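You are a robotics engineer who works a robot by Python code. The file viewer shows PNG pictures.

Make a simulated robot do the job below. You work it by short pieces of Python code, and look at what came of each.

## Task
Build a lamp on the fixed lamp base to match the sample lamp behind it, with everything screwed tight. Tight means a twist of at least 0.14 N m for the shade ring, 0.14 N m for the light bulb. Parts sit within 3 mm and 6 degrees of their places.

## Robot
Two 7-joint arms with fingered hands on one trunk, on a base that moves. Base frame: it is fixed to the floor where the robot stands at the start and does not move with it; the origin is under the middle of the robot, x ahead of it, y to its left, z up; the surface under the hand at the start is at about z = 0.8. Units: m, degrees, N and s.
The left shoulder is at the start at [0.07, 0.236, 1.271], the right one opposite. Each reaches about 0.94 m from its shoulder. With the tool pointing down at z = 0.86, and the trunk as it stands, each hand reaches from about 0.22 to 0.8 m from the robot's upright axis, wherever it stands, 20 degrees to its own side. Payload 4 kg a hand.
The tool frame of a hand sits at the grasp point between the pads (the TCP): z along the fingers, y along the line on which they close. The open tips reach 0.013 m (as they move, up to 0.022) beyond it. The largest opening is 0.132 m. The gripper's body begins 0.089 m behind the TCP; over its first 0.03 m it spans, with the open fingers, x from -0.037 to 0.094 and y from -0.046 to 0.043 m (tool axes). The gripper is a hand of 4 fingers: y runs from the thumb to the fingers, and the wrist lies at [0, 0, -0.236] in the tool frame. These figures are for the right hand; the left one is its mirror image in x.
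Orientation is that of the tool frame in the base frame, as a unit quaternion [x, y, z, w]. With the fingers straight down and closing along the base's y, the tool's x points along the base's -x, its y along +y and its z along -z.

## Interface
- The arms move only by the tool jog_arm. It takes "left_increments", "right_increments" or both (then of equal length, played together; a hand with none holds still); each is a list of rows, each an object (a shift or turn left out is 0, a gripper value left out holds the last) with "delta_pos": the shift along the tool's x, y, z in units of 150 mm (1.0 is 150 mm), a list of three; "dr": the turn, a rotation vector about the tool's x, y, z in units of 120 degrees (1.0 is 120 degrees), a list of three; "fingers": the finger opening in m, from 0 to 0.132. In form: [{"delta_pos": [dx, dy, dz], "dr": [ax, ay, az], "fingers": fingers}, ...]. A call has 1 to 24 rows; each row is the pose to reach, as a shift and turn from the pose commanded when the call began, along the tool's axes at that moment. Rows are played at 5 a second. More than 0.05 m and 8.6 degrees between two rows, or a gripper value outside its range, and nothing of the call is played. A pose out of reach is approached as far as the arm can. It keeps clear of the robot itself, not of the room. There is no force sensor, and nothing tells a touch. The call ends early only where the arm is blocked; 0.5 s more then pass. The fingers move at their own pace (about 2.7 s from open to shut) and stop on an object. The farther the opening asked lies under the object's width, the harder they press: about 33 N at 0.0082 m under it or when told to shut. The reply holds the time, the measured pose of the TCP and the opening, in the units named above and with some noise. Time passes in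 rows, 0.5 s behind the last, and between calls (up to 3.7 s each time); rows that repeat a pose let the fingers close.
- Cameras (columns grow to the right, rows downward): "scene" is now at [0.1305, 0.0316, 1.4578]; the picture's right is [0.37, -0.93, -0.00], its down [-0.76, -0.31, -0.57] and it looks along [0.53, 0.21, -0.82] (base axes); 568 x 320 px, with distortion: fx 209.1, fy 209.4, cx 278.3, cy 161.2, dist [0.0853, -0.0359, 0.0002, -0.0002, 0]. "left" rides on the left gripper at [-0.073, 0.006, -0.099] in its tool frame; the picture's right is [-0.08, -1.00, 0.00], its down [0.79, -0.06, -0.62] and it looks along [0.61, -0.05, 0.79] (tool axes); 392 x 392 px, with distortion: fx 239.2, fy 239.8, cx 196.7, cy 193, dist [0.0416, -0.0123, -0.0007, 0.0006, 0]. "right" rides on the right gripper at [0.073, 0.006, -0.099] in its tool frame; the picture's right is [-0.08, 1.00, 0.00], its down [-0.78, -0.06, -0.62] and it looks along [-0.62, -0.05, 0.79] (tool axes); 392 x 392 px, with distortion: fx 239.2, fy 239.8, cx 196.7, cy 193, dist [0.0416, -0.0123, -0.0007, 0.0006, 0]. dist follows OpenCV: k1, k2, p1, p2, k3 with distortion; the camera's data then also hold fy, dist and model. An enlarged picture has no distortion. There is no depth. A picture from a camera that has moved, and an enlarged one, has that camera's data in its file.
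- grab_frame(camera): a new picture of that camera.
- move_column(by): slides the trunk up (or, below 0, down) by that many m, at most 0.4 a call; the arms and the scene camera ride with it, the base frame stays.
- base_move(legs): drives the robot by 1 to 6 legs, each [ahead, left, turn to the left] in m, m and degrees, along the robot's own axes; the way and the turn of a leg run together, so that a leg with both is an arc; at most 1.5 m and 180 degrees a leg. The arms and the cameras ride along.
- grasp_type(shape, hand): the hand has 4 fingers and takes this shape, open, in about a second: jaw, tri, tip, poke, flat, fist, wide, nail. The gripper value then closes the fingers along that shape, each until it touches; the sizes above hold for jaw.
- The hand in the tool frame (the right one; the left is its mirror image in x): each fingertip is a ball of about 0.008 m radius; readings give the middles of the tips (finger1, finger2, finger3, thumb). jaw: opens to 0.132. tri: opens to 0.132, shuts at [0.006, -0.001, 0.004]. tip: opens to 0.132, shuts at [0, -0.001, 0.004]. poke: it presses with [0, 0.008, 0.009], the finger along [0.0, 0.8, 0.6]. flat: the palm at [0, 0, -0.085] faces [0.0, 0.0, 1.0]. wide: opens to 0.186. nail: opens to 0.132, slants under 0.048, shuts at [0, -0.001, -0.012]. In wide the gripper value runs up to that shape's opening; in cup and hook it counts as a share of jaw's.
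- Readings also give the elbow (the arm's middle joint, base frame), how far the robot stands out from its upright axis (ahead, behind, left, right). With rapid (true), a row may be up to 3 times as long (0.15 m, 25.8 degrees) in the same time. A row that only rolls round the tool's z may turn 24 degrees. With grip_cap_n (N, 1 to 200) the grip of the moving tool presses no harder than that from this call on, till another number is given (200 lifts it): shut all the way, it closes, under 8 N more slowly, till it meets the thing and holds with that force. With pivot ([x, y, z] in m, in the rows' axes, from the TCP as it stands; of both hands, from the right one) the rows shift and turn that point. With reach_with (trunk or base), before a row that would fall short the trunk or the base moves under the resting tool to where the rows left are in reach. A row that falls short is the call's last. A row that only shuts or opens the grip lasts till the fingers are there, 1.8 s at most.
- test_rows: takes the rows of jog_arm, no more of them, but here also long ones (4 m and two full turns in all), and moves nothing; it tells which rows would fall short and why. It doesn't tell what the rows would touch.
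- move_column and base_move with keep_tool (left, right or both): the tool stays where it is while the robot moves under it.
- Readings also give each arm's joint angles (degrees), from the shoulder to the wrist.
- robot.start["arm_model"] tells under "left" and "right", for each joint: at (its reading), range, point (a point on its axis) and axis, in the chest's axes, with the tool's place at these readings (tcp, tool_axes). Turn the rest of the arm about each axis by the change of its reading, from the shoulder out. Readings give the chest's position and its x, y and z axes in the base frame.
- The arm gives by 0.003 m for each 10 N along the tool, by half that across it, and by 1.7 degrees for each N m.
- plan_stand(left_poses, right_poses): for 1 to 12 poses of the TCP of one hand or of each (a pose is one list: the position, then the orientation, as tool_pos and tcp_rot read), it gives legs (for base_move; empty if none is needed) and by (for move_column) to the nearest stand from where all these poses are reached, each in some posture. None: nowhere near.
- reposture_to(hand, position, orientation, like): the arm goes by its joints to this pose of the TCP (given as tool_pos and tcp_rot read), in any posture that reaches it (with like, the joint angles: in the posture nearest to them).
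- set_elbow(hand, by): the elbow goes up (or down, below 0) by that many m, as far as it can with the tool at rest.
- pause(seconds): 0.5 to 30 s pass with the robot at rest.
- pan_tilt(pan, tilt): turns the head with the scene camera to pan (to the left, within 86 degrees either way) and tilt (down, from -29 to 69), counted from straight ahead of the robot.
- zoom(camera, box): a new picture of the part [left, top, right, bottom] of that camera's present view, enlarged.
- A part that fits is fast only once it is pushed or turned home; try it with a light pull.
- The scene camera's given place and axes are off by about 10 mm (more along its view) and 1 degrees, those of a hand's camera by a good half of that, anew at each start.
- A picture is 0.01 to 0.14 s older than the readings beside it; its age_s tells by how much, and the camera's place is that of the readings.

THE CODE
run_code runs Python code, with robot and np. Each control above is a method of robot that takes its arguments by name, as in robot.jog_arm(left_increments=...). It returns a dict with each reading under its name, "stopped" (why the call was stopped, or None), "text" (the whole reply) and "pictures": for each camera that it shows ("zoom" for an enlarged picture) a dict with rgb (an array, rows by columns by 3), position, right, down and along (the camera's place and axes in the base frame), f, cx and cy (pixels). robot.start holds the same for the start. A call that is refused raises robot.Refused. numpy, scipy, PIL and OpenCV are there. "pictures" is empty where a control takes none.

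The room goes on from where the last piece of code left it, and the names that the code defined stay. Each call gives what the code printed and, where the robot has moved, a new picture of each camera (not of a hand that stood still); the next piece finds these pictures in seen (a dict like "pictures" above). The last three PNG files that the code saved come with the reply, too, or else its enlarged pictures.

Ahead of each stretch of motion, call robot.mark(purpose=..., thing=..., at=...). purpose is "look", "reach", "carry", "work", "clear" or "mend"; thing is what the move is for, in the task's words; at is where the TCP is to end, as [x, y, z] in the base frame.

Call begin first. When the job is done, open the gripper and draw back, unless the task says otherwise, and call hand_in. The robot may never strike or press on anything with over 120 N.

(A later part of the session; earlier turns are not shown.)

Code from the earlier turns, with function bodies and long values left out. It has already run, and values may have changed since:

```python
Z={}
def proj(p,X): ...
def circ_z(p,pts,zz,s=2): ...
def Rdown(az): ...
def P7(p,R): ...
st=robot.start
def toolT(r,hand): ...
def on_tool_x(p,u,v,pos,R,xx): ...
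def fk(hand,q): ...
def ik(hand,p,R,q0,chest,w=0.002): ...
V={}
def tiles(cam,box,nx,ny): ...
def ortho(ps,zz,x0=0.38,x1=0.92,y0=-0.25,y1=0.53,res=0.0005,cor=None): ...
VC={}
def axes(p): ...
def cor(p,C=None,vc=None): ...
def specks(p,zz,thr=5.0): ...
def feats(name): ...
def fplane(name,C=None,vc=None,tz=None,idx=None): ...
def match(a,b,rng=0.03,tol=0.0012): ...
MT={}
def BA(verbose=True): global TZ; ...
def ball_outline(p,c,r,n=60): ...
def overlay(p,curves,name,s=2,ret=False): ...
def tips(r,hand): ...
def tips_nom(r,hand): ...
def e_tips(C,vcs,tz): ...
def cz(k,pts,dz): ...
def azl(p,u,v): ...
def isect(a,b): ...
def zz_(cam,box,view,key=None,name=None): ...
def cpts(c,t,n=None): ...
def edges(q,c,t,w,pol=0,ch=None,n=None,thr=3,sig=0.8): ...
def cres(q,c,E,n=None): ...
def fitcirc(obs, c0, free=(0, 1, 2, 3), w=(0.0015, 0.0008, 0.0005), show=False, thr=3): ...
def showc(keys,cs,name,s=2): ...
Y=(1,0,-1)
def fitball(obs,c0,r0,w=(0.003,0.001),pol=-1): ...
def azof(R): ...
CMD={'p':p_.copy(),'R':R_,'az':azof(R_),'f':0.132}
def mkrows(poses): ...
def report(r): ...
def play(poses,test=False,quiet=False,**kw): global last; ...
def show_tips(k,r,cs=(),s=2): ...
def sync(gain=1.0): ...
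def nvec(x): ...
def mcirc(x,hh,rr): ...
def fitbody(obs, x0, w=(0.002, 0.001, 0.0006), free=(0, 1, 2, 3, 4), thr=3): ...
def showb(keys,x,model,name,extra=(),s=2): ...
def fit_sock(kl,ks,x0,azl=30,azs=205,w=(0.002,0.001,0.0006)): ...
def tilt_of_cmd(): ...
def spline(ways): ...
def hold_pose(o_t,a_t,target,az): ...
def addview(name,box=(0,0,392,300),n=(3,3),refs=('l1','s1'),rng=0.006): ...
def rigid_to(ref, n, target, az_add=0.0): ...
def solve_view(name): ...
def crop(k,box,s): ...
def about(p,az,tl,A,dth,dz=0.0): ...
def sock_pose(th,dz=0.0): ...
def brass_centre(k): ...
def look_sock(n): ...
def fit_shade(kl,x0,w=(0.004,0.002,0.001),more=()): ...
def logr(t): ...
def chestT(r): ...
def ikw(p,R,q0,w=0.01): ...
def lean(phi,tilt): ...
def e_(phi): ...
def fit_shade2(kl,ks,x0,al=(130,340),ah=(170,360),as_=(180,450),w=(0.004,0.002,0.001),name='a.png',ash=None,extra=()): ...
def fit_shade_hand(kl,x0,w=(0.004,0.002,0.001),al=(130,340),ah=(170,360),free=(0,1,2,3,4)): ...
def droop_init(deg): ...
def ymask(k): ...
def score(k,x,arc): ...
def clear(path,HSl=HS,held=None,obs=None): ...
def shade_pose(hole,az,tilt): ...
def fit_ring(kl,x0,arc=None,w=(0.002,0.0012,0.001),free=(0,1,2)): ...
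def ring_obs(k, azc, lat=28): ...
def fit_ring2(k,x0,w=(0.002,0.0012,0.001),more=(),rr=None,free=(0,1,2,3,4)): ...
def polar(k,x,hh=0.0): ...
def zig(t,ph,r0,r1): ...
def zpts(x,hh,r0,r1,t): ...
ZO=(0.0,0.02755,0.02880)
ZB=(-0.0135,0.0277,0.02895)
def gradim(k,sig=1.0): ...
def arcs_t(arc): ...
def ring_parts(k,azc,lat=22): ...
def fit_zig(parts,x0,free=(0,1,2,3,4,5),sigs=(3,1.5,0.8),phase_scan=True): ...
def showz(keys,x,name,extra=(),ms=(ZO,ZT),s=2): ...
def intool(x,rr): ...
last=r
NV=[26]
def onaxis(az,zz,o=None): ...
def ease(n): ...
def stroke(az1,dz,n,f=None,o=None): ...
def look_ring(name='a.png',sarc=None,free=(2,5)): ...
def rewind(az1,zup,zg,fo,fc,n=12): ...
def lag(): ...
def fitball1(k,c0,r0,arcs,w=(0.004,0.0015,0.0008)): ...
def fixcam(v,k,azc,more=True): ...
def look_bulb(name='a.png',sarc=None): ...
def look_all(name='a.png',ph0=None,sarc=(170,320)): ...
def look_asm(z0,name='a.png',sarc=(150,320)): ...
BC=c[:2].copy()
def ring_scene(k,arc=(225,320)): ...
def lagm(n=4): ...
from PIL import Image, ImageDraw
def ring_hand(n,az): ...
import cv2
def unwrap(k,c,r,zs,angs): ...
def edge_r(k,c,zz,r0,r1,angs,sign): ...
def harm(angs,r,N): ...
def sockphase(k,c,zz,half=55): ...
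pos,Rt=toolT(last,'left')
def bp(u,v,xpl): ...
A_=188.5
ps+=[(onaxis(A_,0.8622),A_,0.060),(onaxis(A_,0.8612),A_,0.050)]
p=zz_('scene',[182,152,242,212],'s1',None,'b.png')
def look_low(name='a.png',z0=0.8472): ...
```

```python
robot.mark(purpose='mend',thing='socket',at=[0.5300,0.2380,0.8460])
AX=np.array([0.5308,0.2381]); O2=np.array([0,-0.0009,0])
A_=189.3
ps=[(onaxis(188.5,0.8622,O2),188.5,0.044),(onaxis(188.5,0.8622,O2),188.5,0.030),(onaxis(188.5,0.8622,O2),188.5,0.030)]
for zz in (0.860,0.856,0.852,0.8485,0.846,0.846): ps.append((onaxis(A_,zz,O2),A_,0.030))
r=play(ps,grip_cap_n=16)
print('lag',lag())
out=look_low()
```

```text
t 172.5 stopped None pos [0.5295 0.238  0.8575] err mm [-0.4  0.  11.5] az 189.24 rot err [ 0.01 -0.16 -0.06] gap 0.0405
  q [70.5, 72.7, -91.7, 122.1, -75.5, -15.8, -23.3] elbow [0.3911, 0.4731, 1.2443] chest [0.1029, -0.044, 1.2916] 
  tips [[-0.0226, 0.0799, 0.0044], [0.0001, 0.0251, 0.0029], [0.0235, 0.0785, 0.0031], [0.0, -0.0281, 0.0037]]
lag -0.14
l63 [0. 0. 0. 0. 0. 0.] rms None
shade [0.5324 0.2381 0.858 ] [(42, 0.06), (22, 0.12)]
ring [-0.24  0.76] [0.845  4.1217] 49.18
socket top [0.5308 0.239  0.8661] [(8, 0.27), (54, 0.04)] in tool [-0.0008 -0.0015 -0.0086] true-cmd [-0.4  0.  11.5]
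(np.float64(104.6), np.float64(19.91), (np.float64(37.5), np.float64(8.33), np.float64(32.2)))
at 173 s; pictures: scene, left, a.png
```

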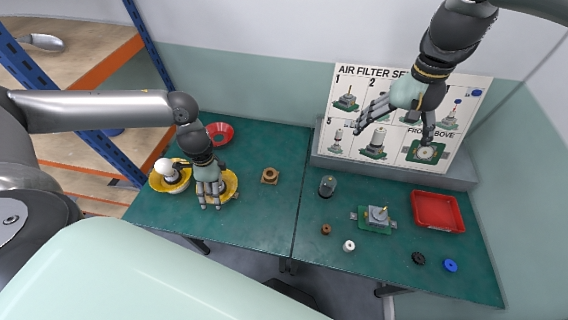

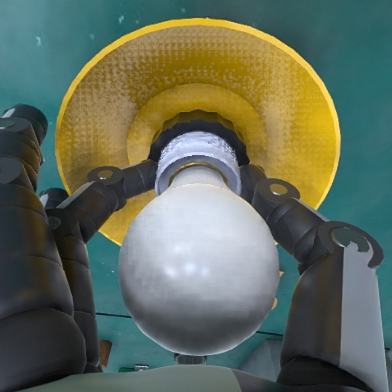

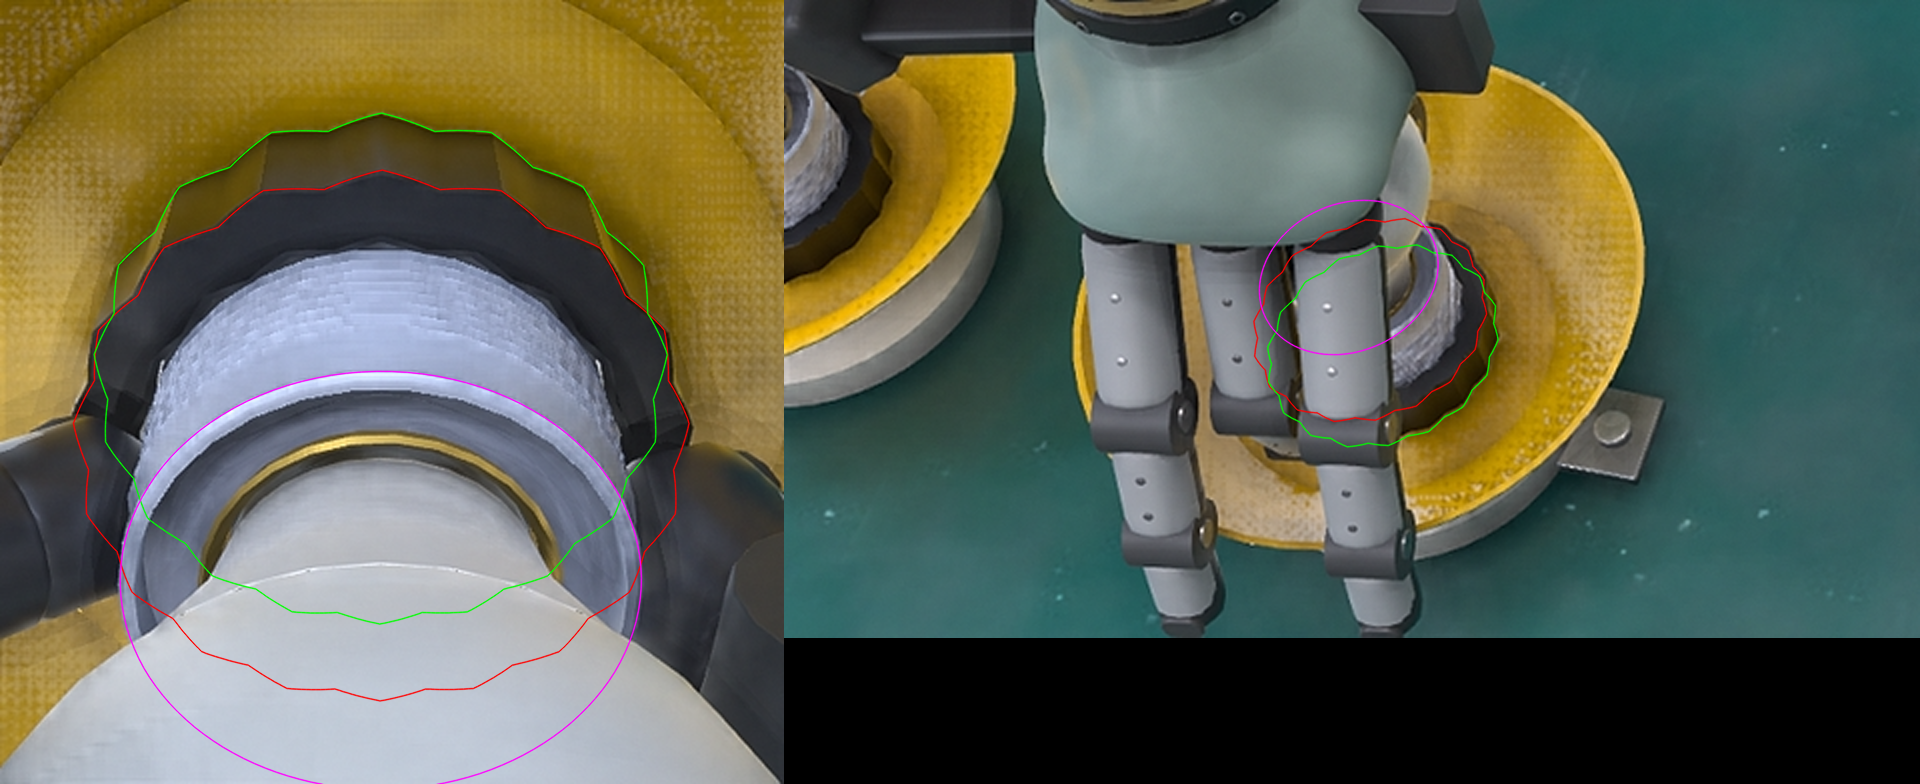

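```python
robot.mark(purpose='mend',thing='socket',at=[0.5297,0.2378,0.8628])
AX=np.array([0.5306,0.2379])
ps=[(onaxis(A_,zz,O2),A_,0.030) for zz in (0.851,0.857,0.861,0.8628)]
r=play(ps,grip_cap_n=16)
print('lag',lag())
out=look_low()
```

```text
t 173.7 stopped None pos [0.53   0.2387 0.8611] err mm [ 0.3  0.9 -1.7] az 189.08 rot err [-0.03  0.32 -0.22] gap 0.0379
  q [70.8, 72.9, -91.2, 122.9, -76.4, -15.2, -22.5] elbow [0.3899, 0.4711, 1.2454] chest [0.1056, -0.0438, 1.2921] 
  tips [[-0.0226, 0.0783, 0.0046], [-0.0002, 0.0249, 0.0041], [0.0232, 0.0786, 0.004], [-0.0001, -0.0286, 0.0043]]
lag -0.22
l64 [0. 0. 0. 0. 0. 0.] rms None
shade [0.533  0.2383 0.8573] [(42, 0.1), (30, 0.14)]
ring [1.08 0.53] [0.8456 3.6475] 52.42
socket top [0.5323 0.2386 0.8663] [(16, 0.19), (54, 0.06)] in tool [ 0.0005 -0.0022 -0.0052] true-cmd [ 0.3  0.9 -1.7]
(np.float64(103.3), np.float64(19.9), (np.float64(31.6), np.float64(8.6), np.float64(31.8)))
at 174 s; pictures: scene, a.png
```

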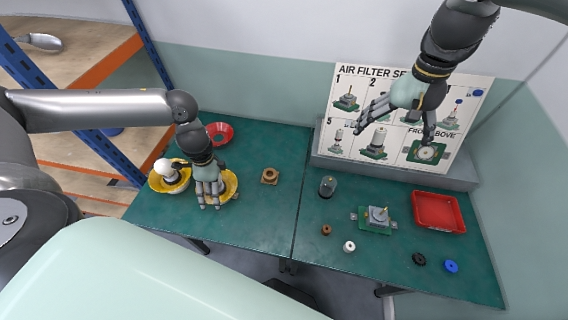

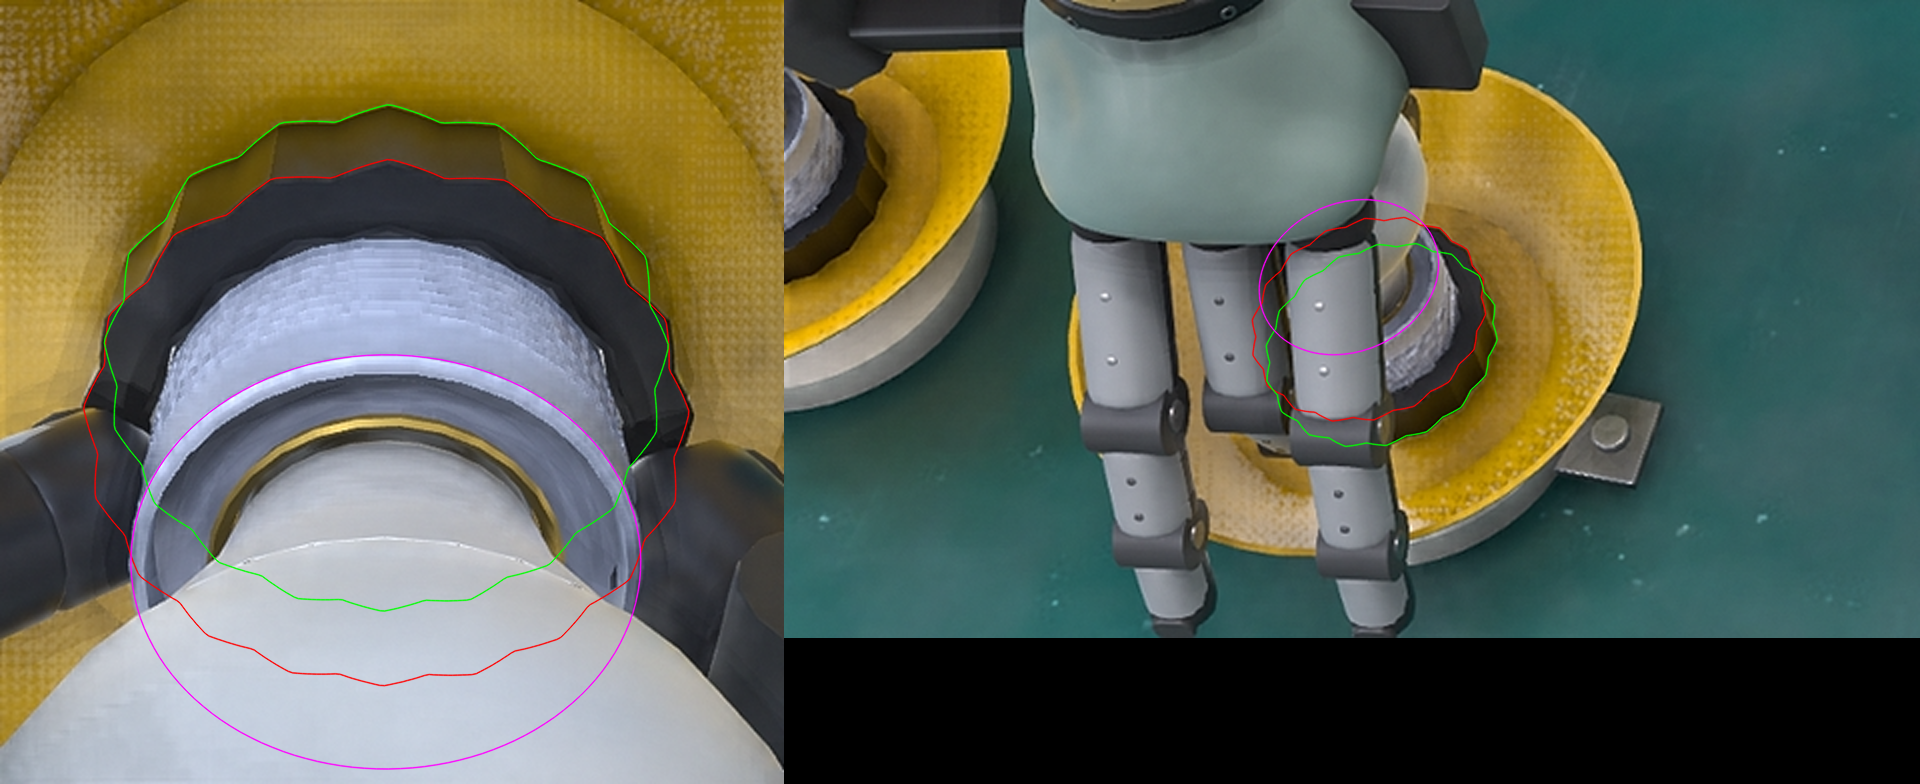

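```python
def reg(a,b,box):
    g=lambda k:cv2.cvtColor(Z[k]['rgb'],cv2.COLOR_RGB2GRAY).astype(np.float32)
    A=g(a)[box[1]:box[3],box[0]:box[2]]; Bm=g(b)
    Wm=np.array([[1,0,box[0]],[0,1,box[1]]],np.float32)
    cc,Wm=cv2.findTransformECC(A,Bm,Wm,cv2.MOTION_TRANSLATION,(3,100,1e-5),None,3)
    return np.round([Wm[0,2]-box[0],Wm[1,2]-box[1]],2),round(cc,3)
q=cor(Z['s62_z']); P0=np.array([[BC[0],BC[1]-0.021,0.867],[BC[0],BC[1]-0.021,0.868]]); print('px per mm up',np.diff(proj(q,P0),axis=0))
for b in ('s63_z','s64_z'):
    print(b,'tab',reg('s62_z',b,(392,195,445,250)),'shade',reg('s62_z',b,(390,60,440,180)),'socket+ring',reg('s62_z',b,(310,118,362,205)))
for b in ('s60_z','s61_z','s52_z'):
    print(b,'tab',reg('s62_z',b,(392,195,445,250)),'shade',reg('s62_z',b,(390,60,440,180)),'socket+ring',reg('s62_z',b,(325,135,362,205)))
im=np.hstack([cv2.resize(Z[k]['rgb'][70:260,260:450],None,fx=3.3,fy=3.3,interpolation=cv2.INTER_CUBIC) for k in ('s62_z','s63_z','s64_z')])
Image.fromarray(im).save('a.png')
```

```text
px per mm up [[-0.4554 -1.014 ]]
s63_z tab (array([ 0.51, -2.37], dtype=float32), 0.99) shade (array([ 0.62, -1.88], dtype=float32), 0.993) socket+ring (array([ 1.25, -2.43], dtype=float32), 0.981)
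s64_z tab (array([-0.47,  0.01], dtype=float32), 0.994) shade (array([-0.46,  0.  ], dtype=float32), 0.997) socket+ring (array([-0.3 , -0.16], dtype=float32), 0.991)
s60_z tab (array([-0.24, -0.19], dtype=float32), 0.983) shade (array([-0.32, -0.09], dtype=float32), 0.985) socket+ring (array([ 0.99, -3.  ], dtype=float32), 0.653)
s61_z tab (array([-0.31, -0.43], dtype=float32), 0.991) shade (array([-0.25, -0.23], dtype=float32), 0.984) socket+ring (array([ 0.58, -0.09], dtype=float32), 0.978)
s52_z tab (array([ 0.3 , -0.65], dtype=float32), 0.985) shade (array([ 0.48, -0.22], dtype=float32), 0.989) socket+ring (array([ 0.93, -1.25], dtype=float32), 0.956)
at 174 s; pictures: a.png
```

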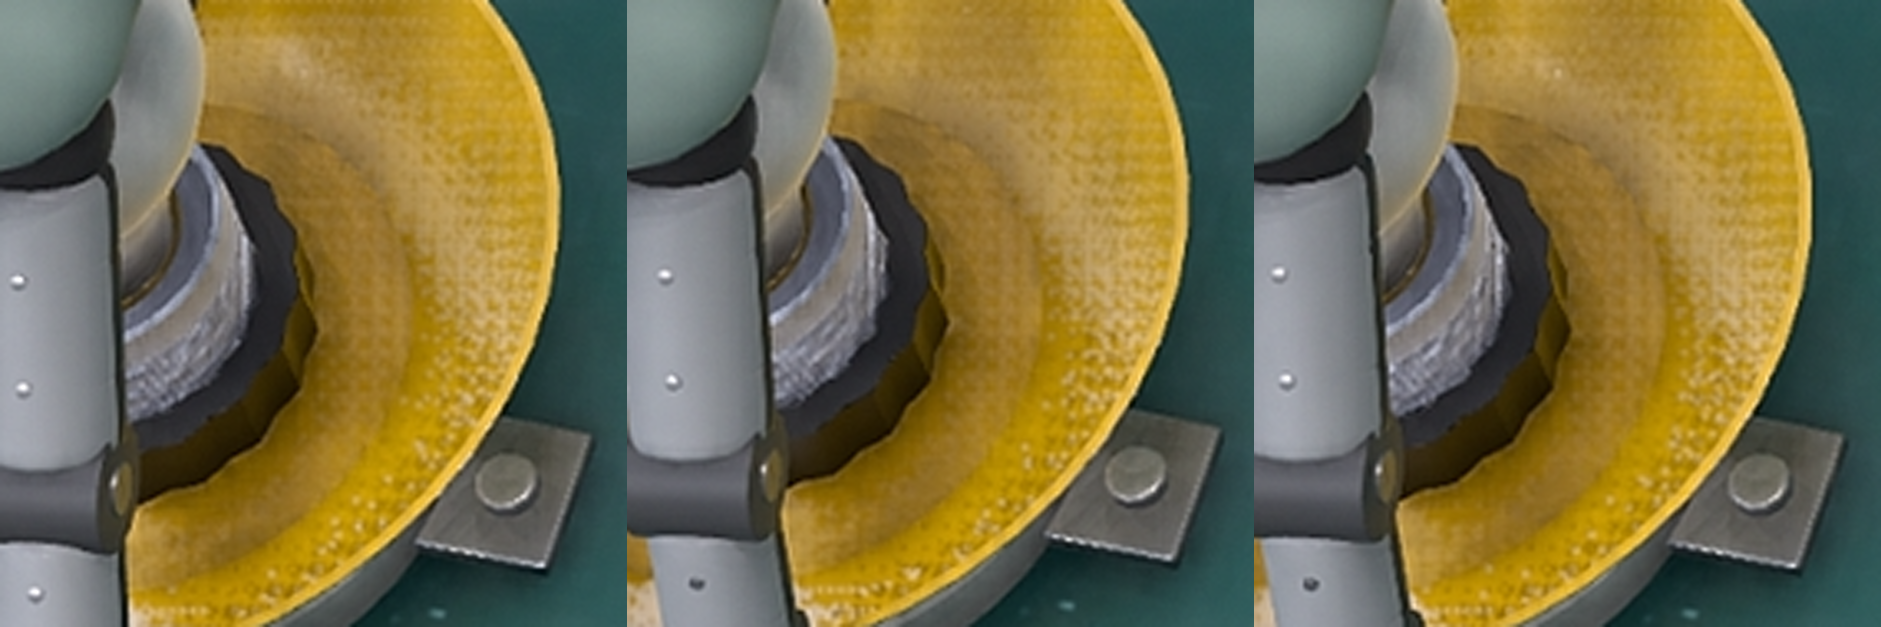

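```python
robot.mark(purpose='mend',thing='socket',at=[0.5297,0.2378,0.8643])
ps=[(onaxis(190.8,0.8636,O2),190.8,0.030),(onaxis(192.3,0.8643,O2),192.3,0.030)]
r=play(ps,grip_cap_n=16)
print('lag',lag())
out=look_low()
b='s%d_z'%(NV[0]-1)
print(b,'tab',reg('s62_z',b,(392,195,445,250)),'shade',reg('s62_z',b,(390,60,440,180)),'socket+ring',reg('s62_z',b,(320,118,362,205)))
```

```text
t 174.6 stopped None pos [0.5302 0.2369 0.8604] err mm [ 0.5 -0.8 -3.9] az 192.09 rot err [-0.11  0.23 -0.21] gap 0.0369
  q [70.7, 73.1, -91.0, 123.2, -76.6, -15.3, -19.4] elbow [0.3915, 0.4718, 1.2469] chest [0.1067, -0.0424, 1.29] 
  tips [[-0.0226, 0.0783, 0.0046], [0.0, 0.0252, 0.0051], [0.0232, 0.0786, 0.004], [-0.0001, -0.0286, 0.0043]]
lag -0.17
l65 [0. 0. 0. 0. 0. 0.] rms None
shade [0.5312 0.2385 0.8609] [(15, 0.49), (50, 0.06)]
ring [0.45 0.73] [0.845  3.9914] 51.38
socket top [0.5316 0.2389 0.8659] [(18, 0.15), (54, 0.05)] in tool [-0.0016 -0.0018 -0.0055] true-cmd [ 0.5 -0.8 -3.9]
(np.float64(106.8), np.float64(19.91), (np.float64(32.0), np.float64(8.42), np.float64(35.8)))
s65_z tab (array([-0.17,  0.58], dtype=float32), 0.994) shade (array([-0.16,  0.45], dtype=float32), 0.998) socket+ring (array([-0.04,  0.49], dtype=float32), 0.988)
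at 175 s; pictures: scene, a.png
```

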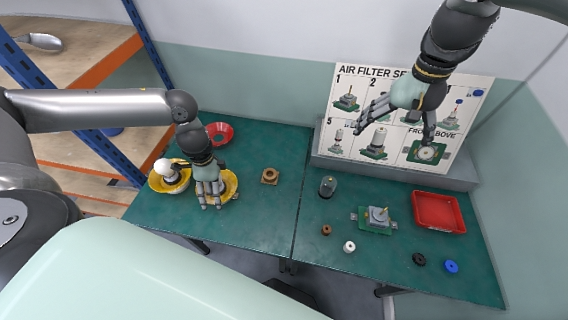

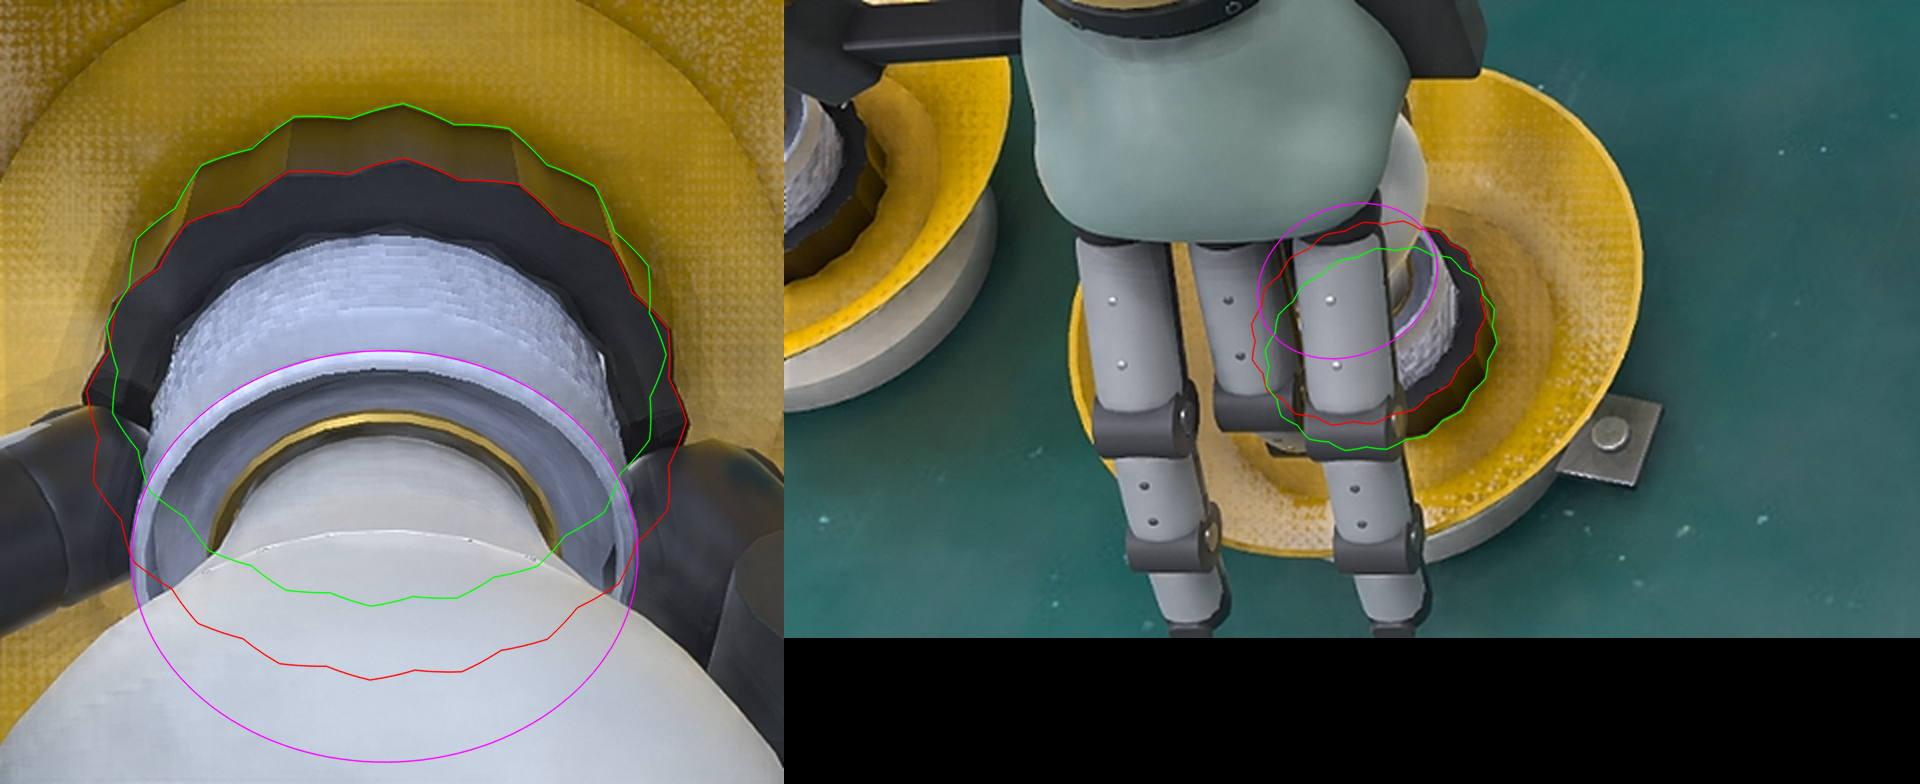

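```python
robot.mark(purpose='work',thing='shade ring',at=[0.5292,0.2380,0.8522])
AX=np.array([0.5307,0.2380])
A_=192.3
ps=[(onaxis(A_,0.8618,O2),A_,0.030),(onaxis(A_,0.8618,O2),A_,0.062),(onaxis(A_,0.857),A_,0.062),(onaxis(A_,0.8522),A_,0.062),(onaxis(A_,0.8522),A_,0.044)]
r=play(ps,grip_cap_n=20)
print('lag',lag())
if r['left_finger_gap']>0.049 and not r['stopped'] and r['left_tool_pos'][2]<0.8545:
    ps=[(onaxis(a,0.8520),a,0.044) for a in (192.3,188,183,179)]
    r=play(ps,grip_cap_n=20)
    print('lag',lag())
out=look_low()
b='s%d_z'%(NV[0]-1)
print(b,'tab',reg('s62_z',b,(392,195,445,250)),'shade',reg('s62_z',b,(390,60,440,180)),'socket+ring',reg('s62_z',b,(320,118,362,205)))
```

```text
t 178.1 stopped None pos [0.5298 0.2384 0.8537] err mm [0.7 0.7 1.5] az 192.34 rot err [ 0.11 -0.23  0.04] gap 0.0505
  q [69.5, 72.8, -91.4, 122.2, -75.1, -16.5, -20.2] elbow [0.3888, 0.4713, 1.2449] chest [0.1056, -0.0438, 1.291] 
  tips [[-0.0229, 0.0909, -0.0035], [-0.0004, 0.0331, 0.0042], [0.0229, 0.0917, -0.0042], [-0.0006, -0.0347, 0.0031]]
lag -0.08
t 179.4 stopped None pos [0.5289 0.2384 0.8532] err mm [-0.2  0.4  1.2] az 179.51 rot err [-0.25 -0.24  0.51] gap 0.0503
  q [69.4, 73.1, -91.2, 122.3, -74.8, -16.4, -33.3] elbow [0.3888, 0.4749, 1.244] chest [0.1057, -0.0436, 1.291] 
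  tips [[-0.0227, 0.0959, -0.0072], [0.0009, 0.032, 0.0054], [0.0229, 0.0928, -0.0049], [0.0, -0.0347, 0.0036]]
lag 0.52
l66 [0. 0. 0. 0. 0. 0.] rms None
shade [0.5312 0.2373 0.8604] [(43, 0.01), (12, 0.26)]
ring [-1.23  0.6 ] [0.8452 4.1991] 47.92
socket top [0.53   0.2389 0.8662] [(15, 0.37), (53, 0.03)] in tool [-0.0004 -0.0011 -0.013 ] true-cmd [-0.2  0.4  1.2]
(np.float64(95.9), np.float64(19.9), (np.float64(33.8), np.float64(8.63), np.float64(32.7)))
s66_z tab (array([ 0.23, -0.17], dtype=float32), 0.992) shade (array([ 0.32, -0.05], dtype=float32), 0.993) socket+ring (array([ 0.33, -0.71], dtype=float32), 0.974)
at 179 s; pictures: scene, left, a.png
```

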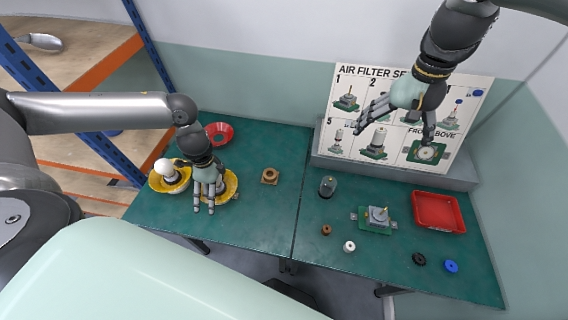

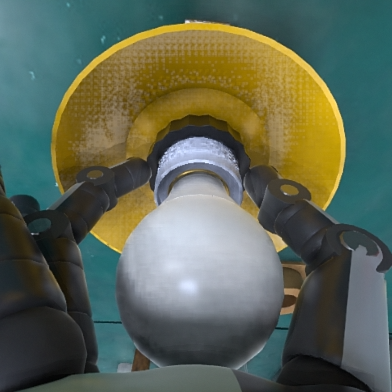

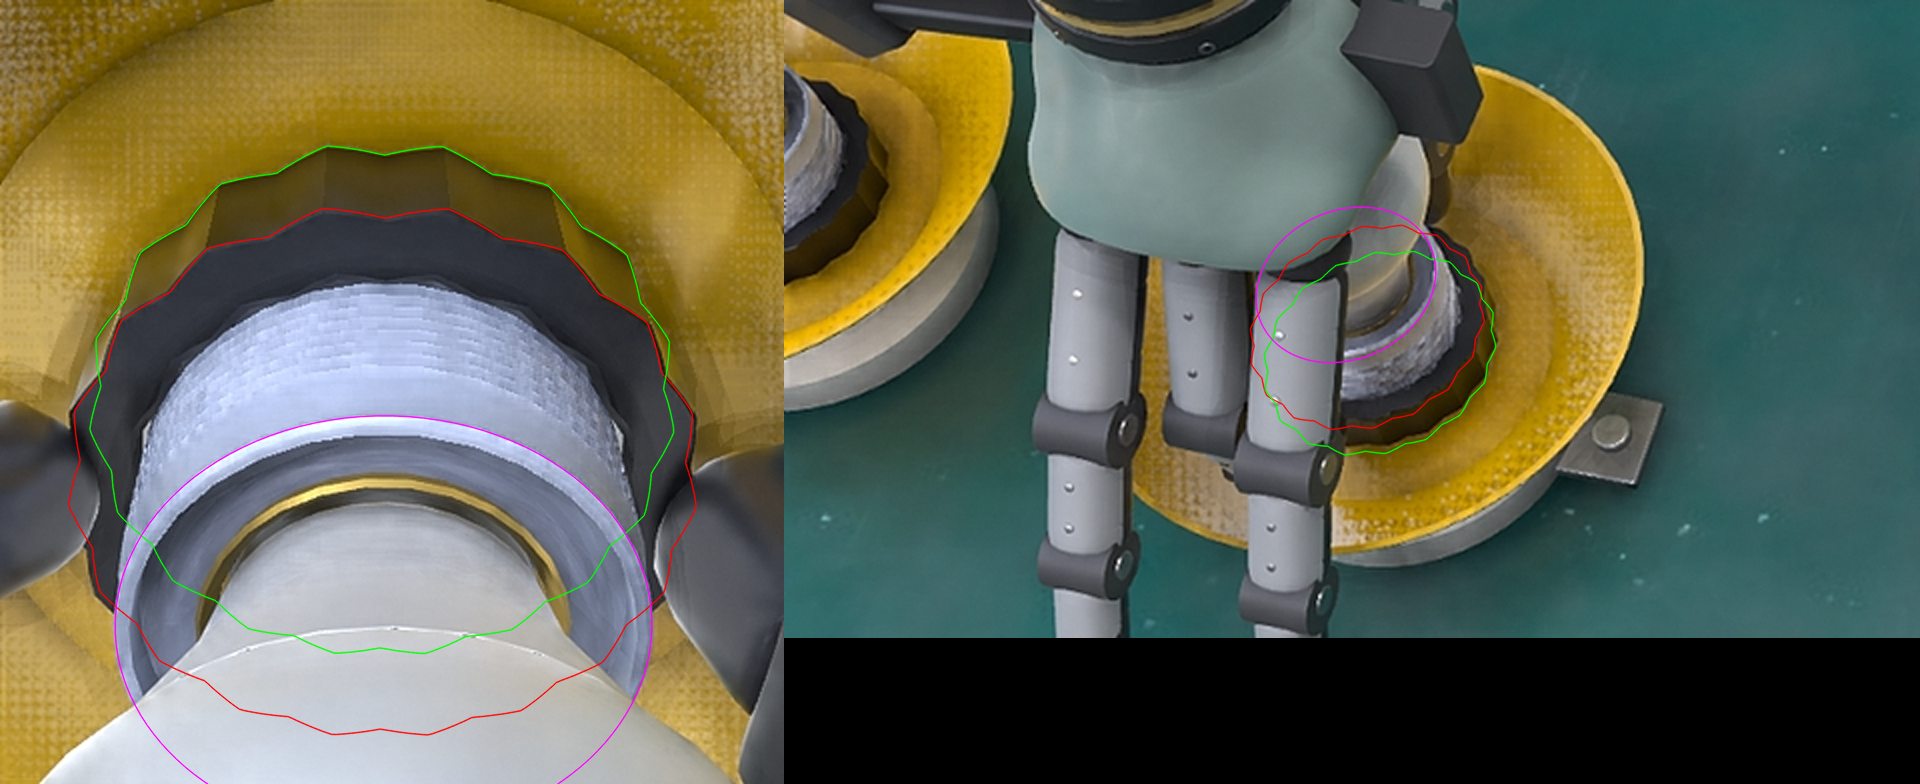

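```python
Pend=np.array([0.515,0.262,1.03])
robot.mark(purpose='clear',thing='lamp',at=[float(x) for x in Pend])
ps=[(onaxis(180,0.8535),180,0.060),(onaxis(180,0.8535),180,0.062)]
for zz,f in [(0.857,0.066),(0.864,0.072),(0.875,0.080),(0.891,0.088),(0.912,0.096),(0.937,0.104),(0.962,0.112)]:
    ps.append((onaxis(180,zz),180,f))
P1=onaxis(180,0.962)
for s,zz,f in [(0.15,0.985,0.120),(0.45,1.005,0.128),(0.75,1.019,0.132),(0.93,1.027,0.132),(1,1.03,0.132)]:
    ps.append((np.r_[P1[:2]+(Pend[:2]-P1[:2])*s,zz],180,f))
t_=play(ps,test=True)
if 'every row is in reach' in t_['text']:
    r=play(ps)
    p=zz_('scene',[140,140,250,215],'s1','s_fin','a.png')
    p=zz_('left',[80,0,392,260],'l66','l_fin','b.png')
```

```text
every row is in reach
left fingertips at the last pose, as now bent (base frame): [[0.419, 0.285, 1.036], [0.483, 0.262, 1.024], [0.422, 0.239, 1.033], [0.55, 0.262, 1.025]]
t 183.3 stopped None pos [0.5155 0.2635 1.0304] err mm [0.5 1.5 0.4] az 180.0 rot err [-0.08 -0.08  0.  ] gap 0.1312
  q [148.7, 76.1, -143.1, 135.7, -84.7, 11.4, -25.8] elbow [0.3454, 0.4913, 1.3638] chest [0.1057, -0.0423, 1.2897] 
  tips [[-0.0236, 0.1024, -0.0121], [0.0003, 0.0748, 0.0049], [0.0224, 0.1016, -0.0121], [-0.0009, -0.0738, 0.0038]]
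at 183 s; pictures: scene, left, a.png, b.png
```

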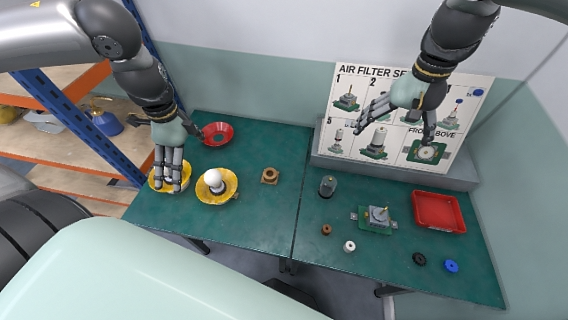

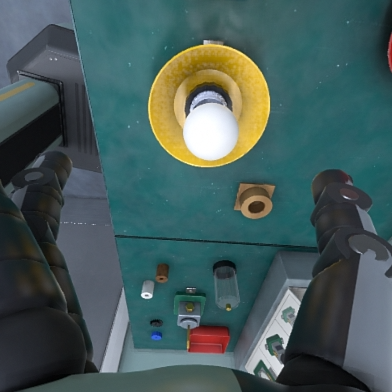

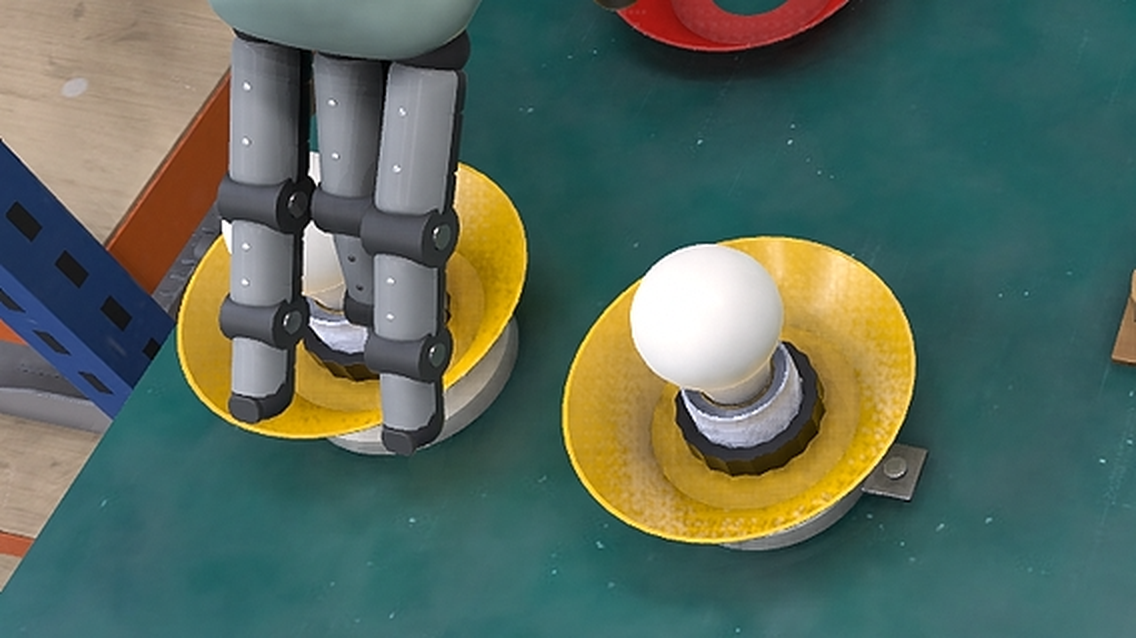

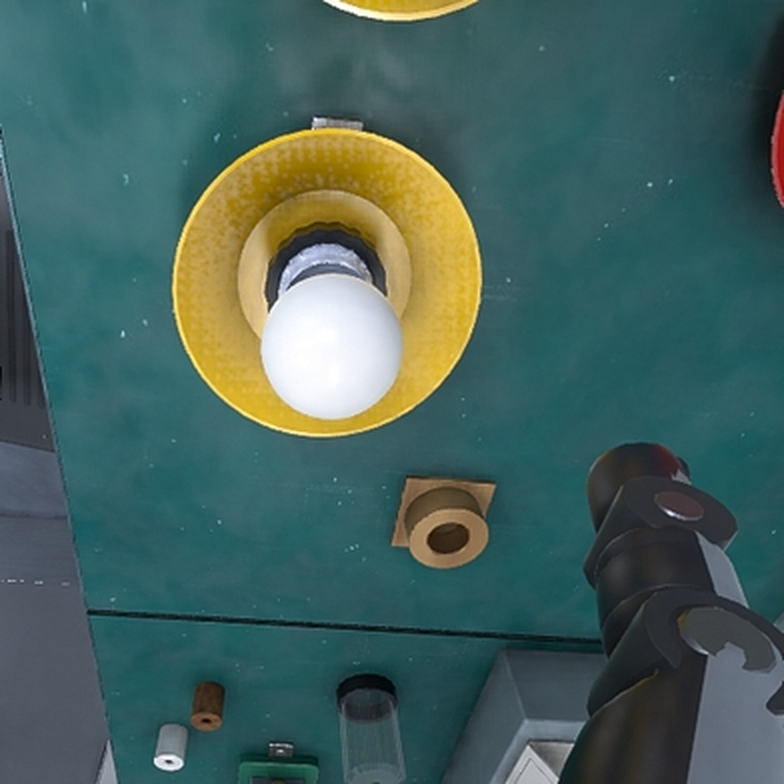

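```python
n=NV[0]; NV[0]+=1; v='l%d'%n
VC[v]=np.zeros(6); V[v]=tiles('left',[0,0,392,260],3,2); feats(v)
for b in ('l1','l4','l0','s1','s0','l20'):
    m=np.array(match(v,b,rng=0.005))
    if len(m)>=8: MT[v,b]=m
solve_view(v)
zz_('left',[140,35,280,175],v,'lf'); zz_('left',[172,70,246,144],v,'lfz'); zz_('scene',[190,162,242,210],'s1','sf')
azc=90
x_,i=fitbody([('sf',0,0.0687,-1,(130,380),Y),('lf',0,0.0687,-1,(azc-120,azc+120),Y)],np.r_[BC,0.8612,0,0],w=(0.004,0.002,0.001)); print('shade',np.round((x_[:2]-BC)*1000,1),x_[2],np.degrees(x_[3:]),i)
parts=[('sf',ZO,(160,330)),('sf',ZB,(175,280)),('lfz',ZO,(azc-80,azc+80)),('lfz',ZB,(azc-45,azc+45))]
xs,s2=fit_zig(parts,np.r_[BC,0.8472,0,0,5],free=(0,1,2,5),sigs=(2.5,1.2,0.7)); print('ring',np.round((xs[:2]-BC)*1000,1),xs[[2,5]],s2)
xk,i=fitbody([('sf',0,0.0214,-1,(170,300),None),('lfz',0,0.0214,-1,(azc-70,azc+70),None)],np.r_[xs[:2],xs[2]+0.0201,0,0],w=(0.0012,0.0006),free=(0,1,2)); print('socket top',np.round((xk[:2]-BC)*1000,1),xk[2],i)
cb,j=fitball1('lf',xk[:3]+[0,0,0.042],0.0273,[(215,325),(35,145)],w=(0.004,0.002,0.001,0.0008)); print('bulb',cb,j)
showz(['lfz','sf'],xs,'a.png',extra=[np.r_[xk[:3],0.0214]],ms=(ZO,ZB))
now=robot.grab_frame(camera='scene')['pictures']['scene']['rgb']; first=st['pictures']['scene']['rgb']
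Image.fromarray(cv2.resize(np.vstack([first,now]),None,fx=2,fy=2,interpolation=cv2.INTER_CUBIC)).save('b.png')
```

```text
l67 [0.52 0.04 0.72 0.08 0.09 0.02] rms 0.69
shade [-0.3 -1. ] 0.8611304301578628 [-0.0405 -0.219 ] [(84, 0.12), (80, 0.12)]
ring [ 0.1 -0.1] [0.8469 4.1755] 59.13
socket top [ 0.  -0.1] 0.8672107223469637 [(41, 0.13), (40, 0.03)]
bulb [0.5311 0.238  0.909 ] (113, 0.06)
at 183 s; pictures: a.png, b.png
```

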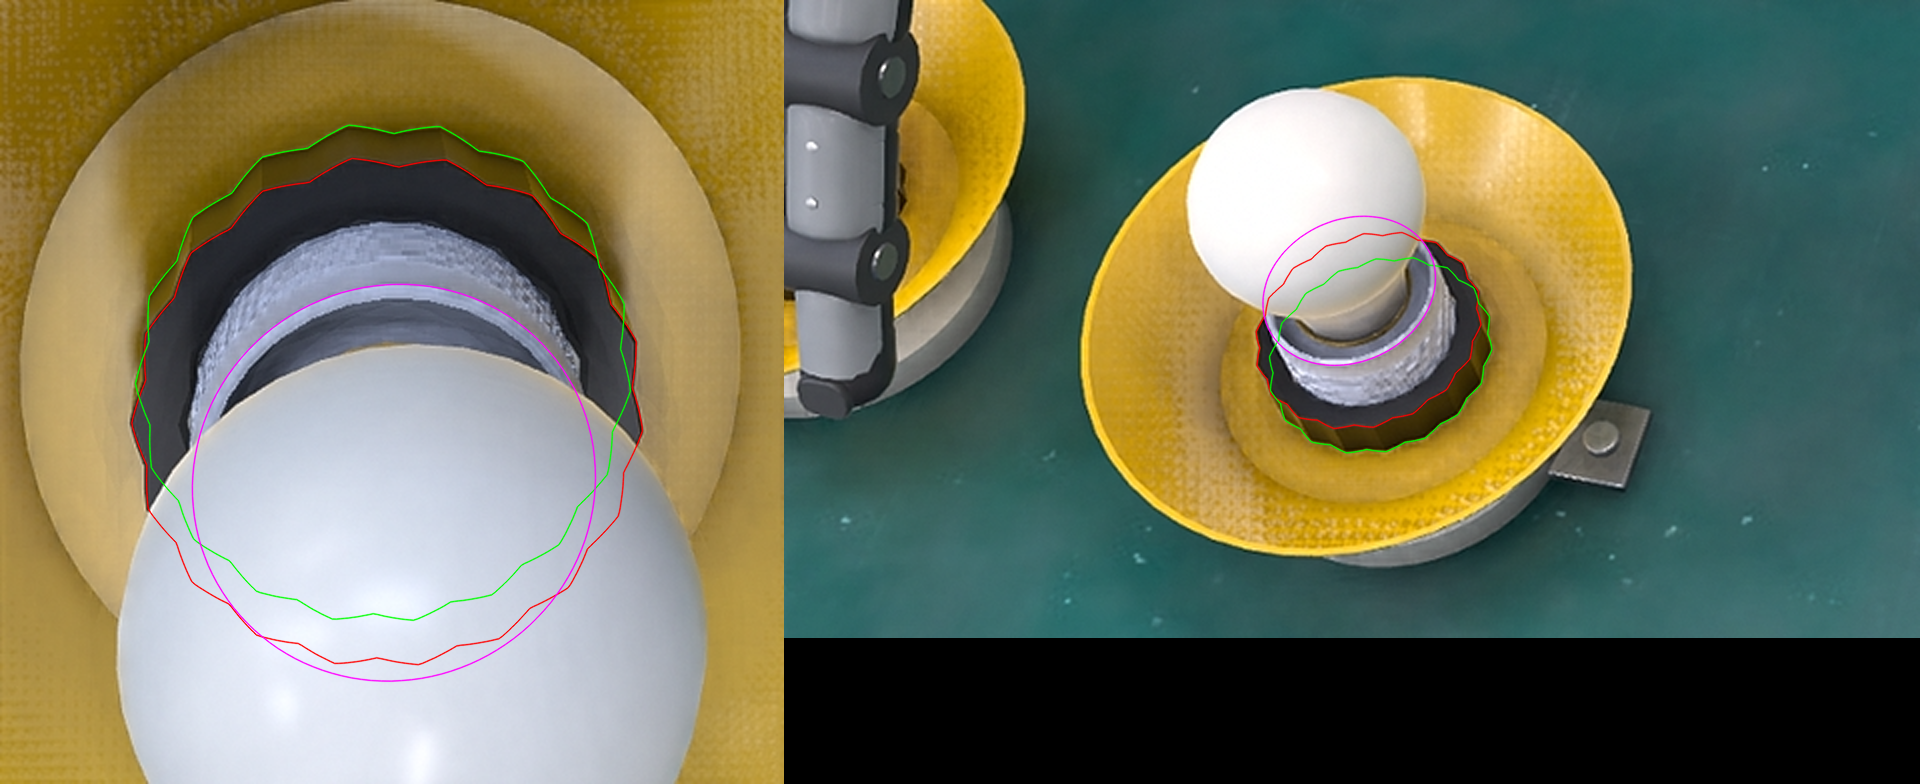

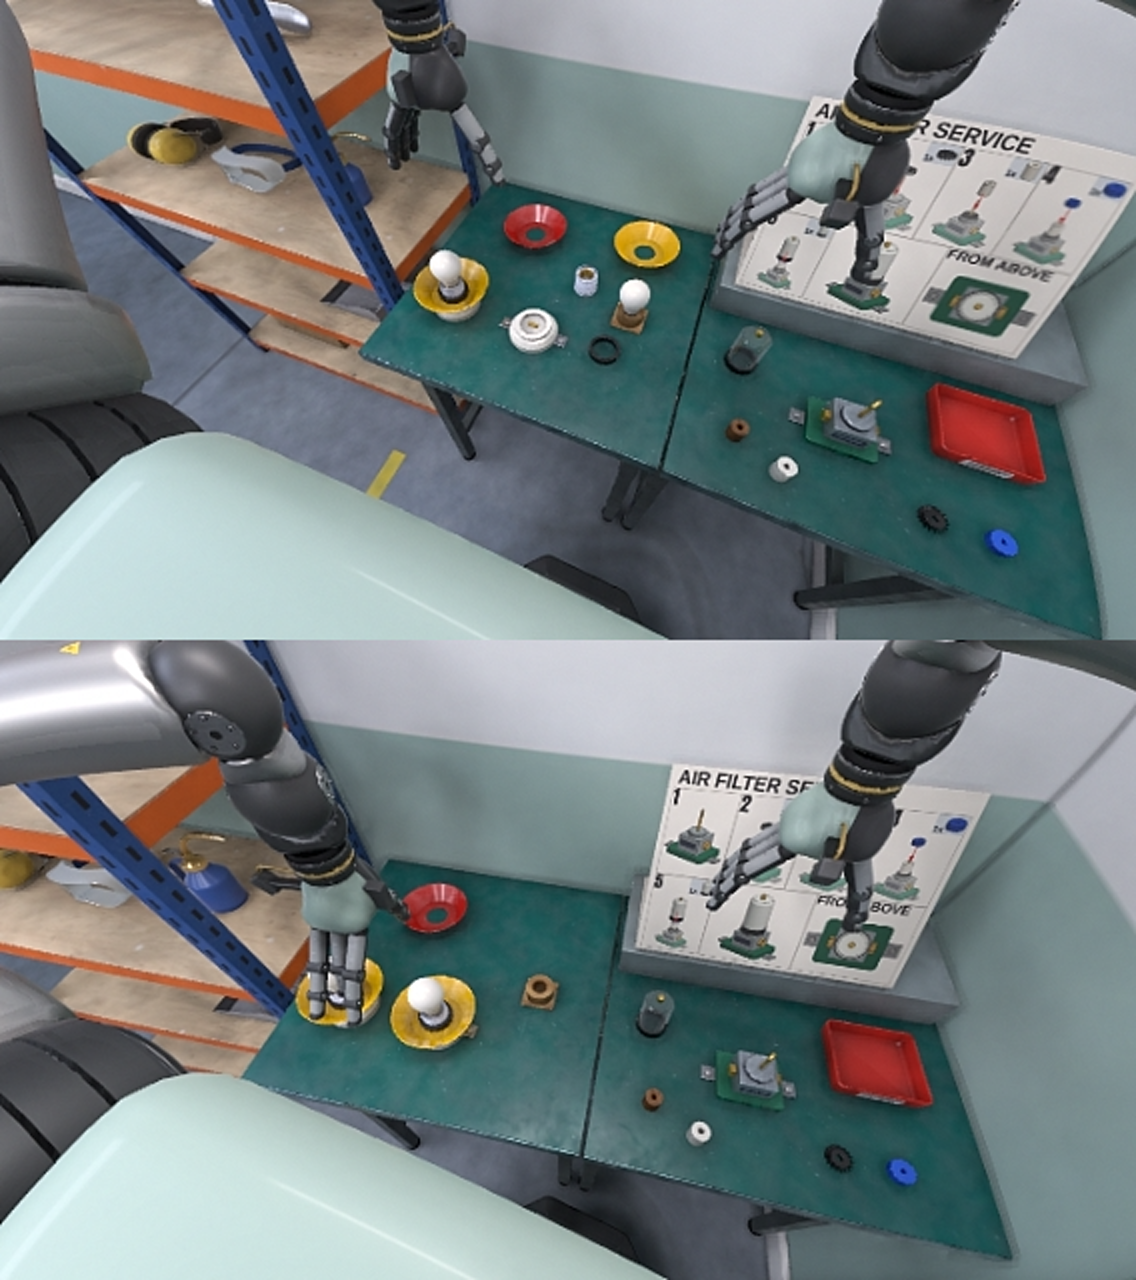

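Request:
hand_in()

```text
Handed in.
```

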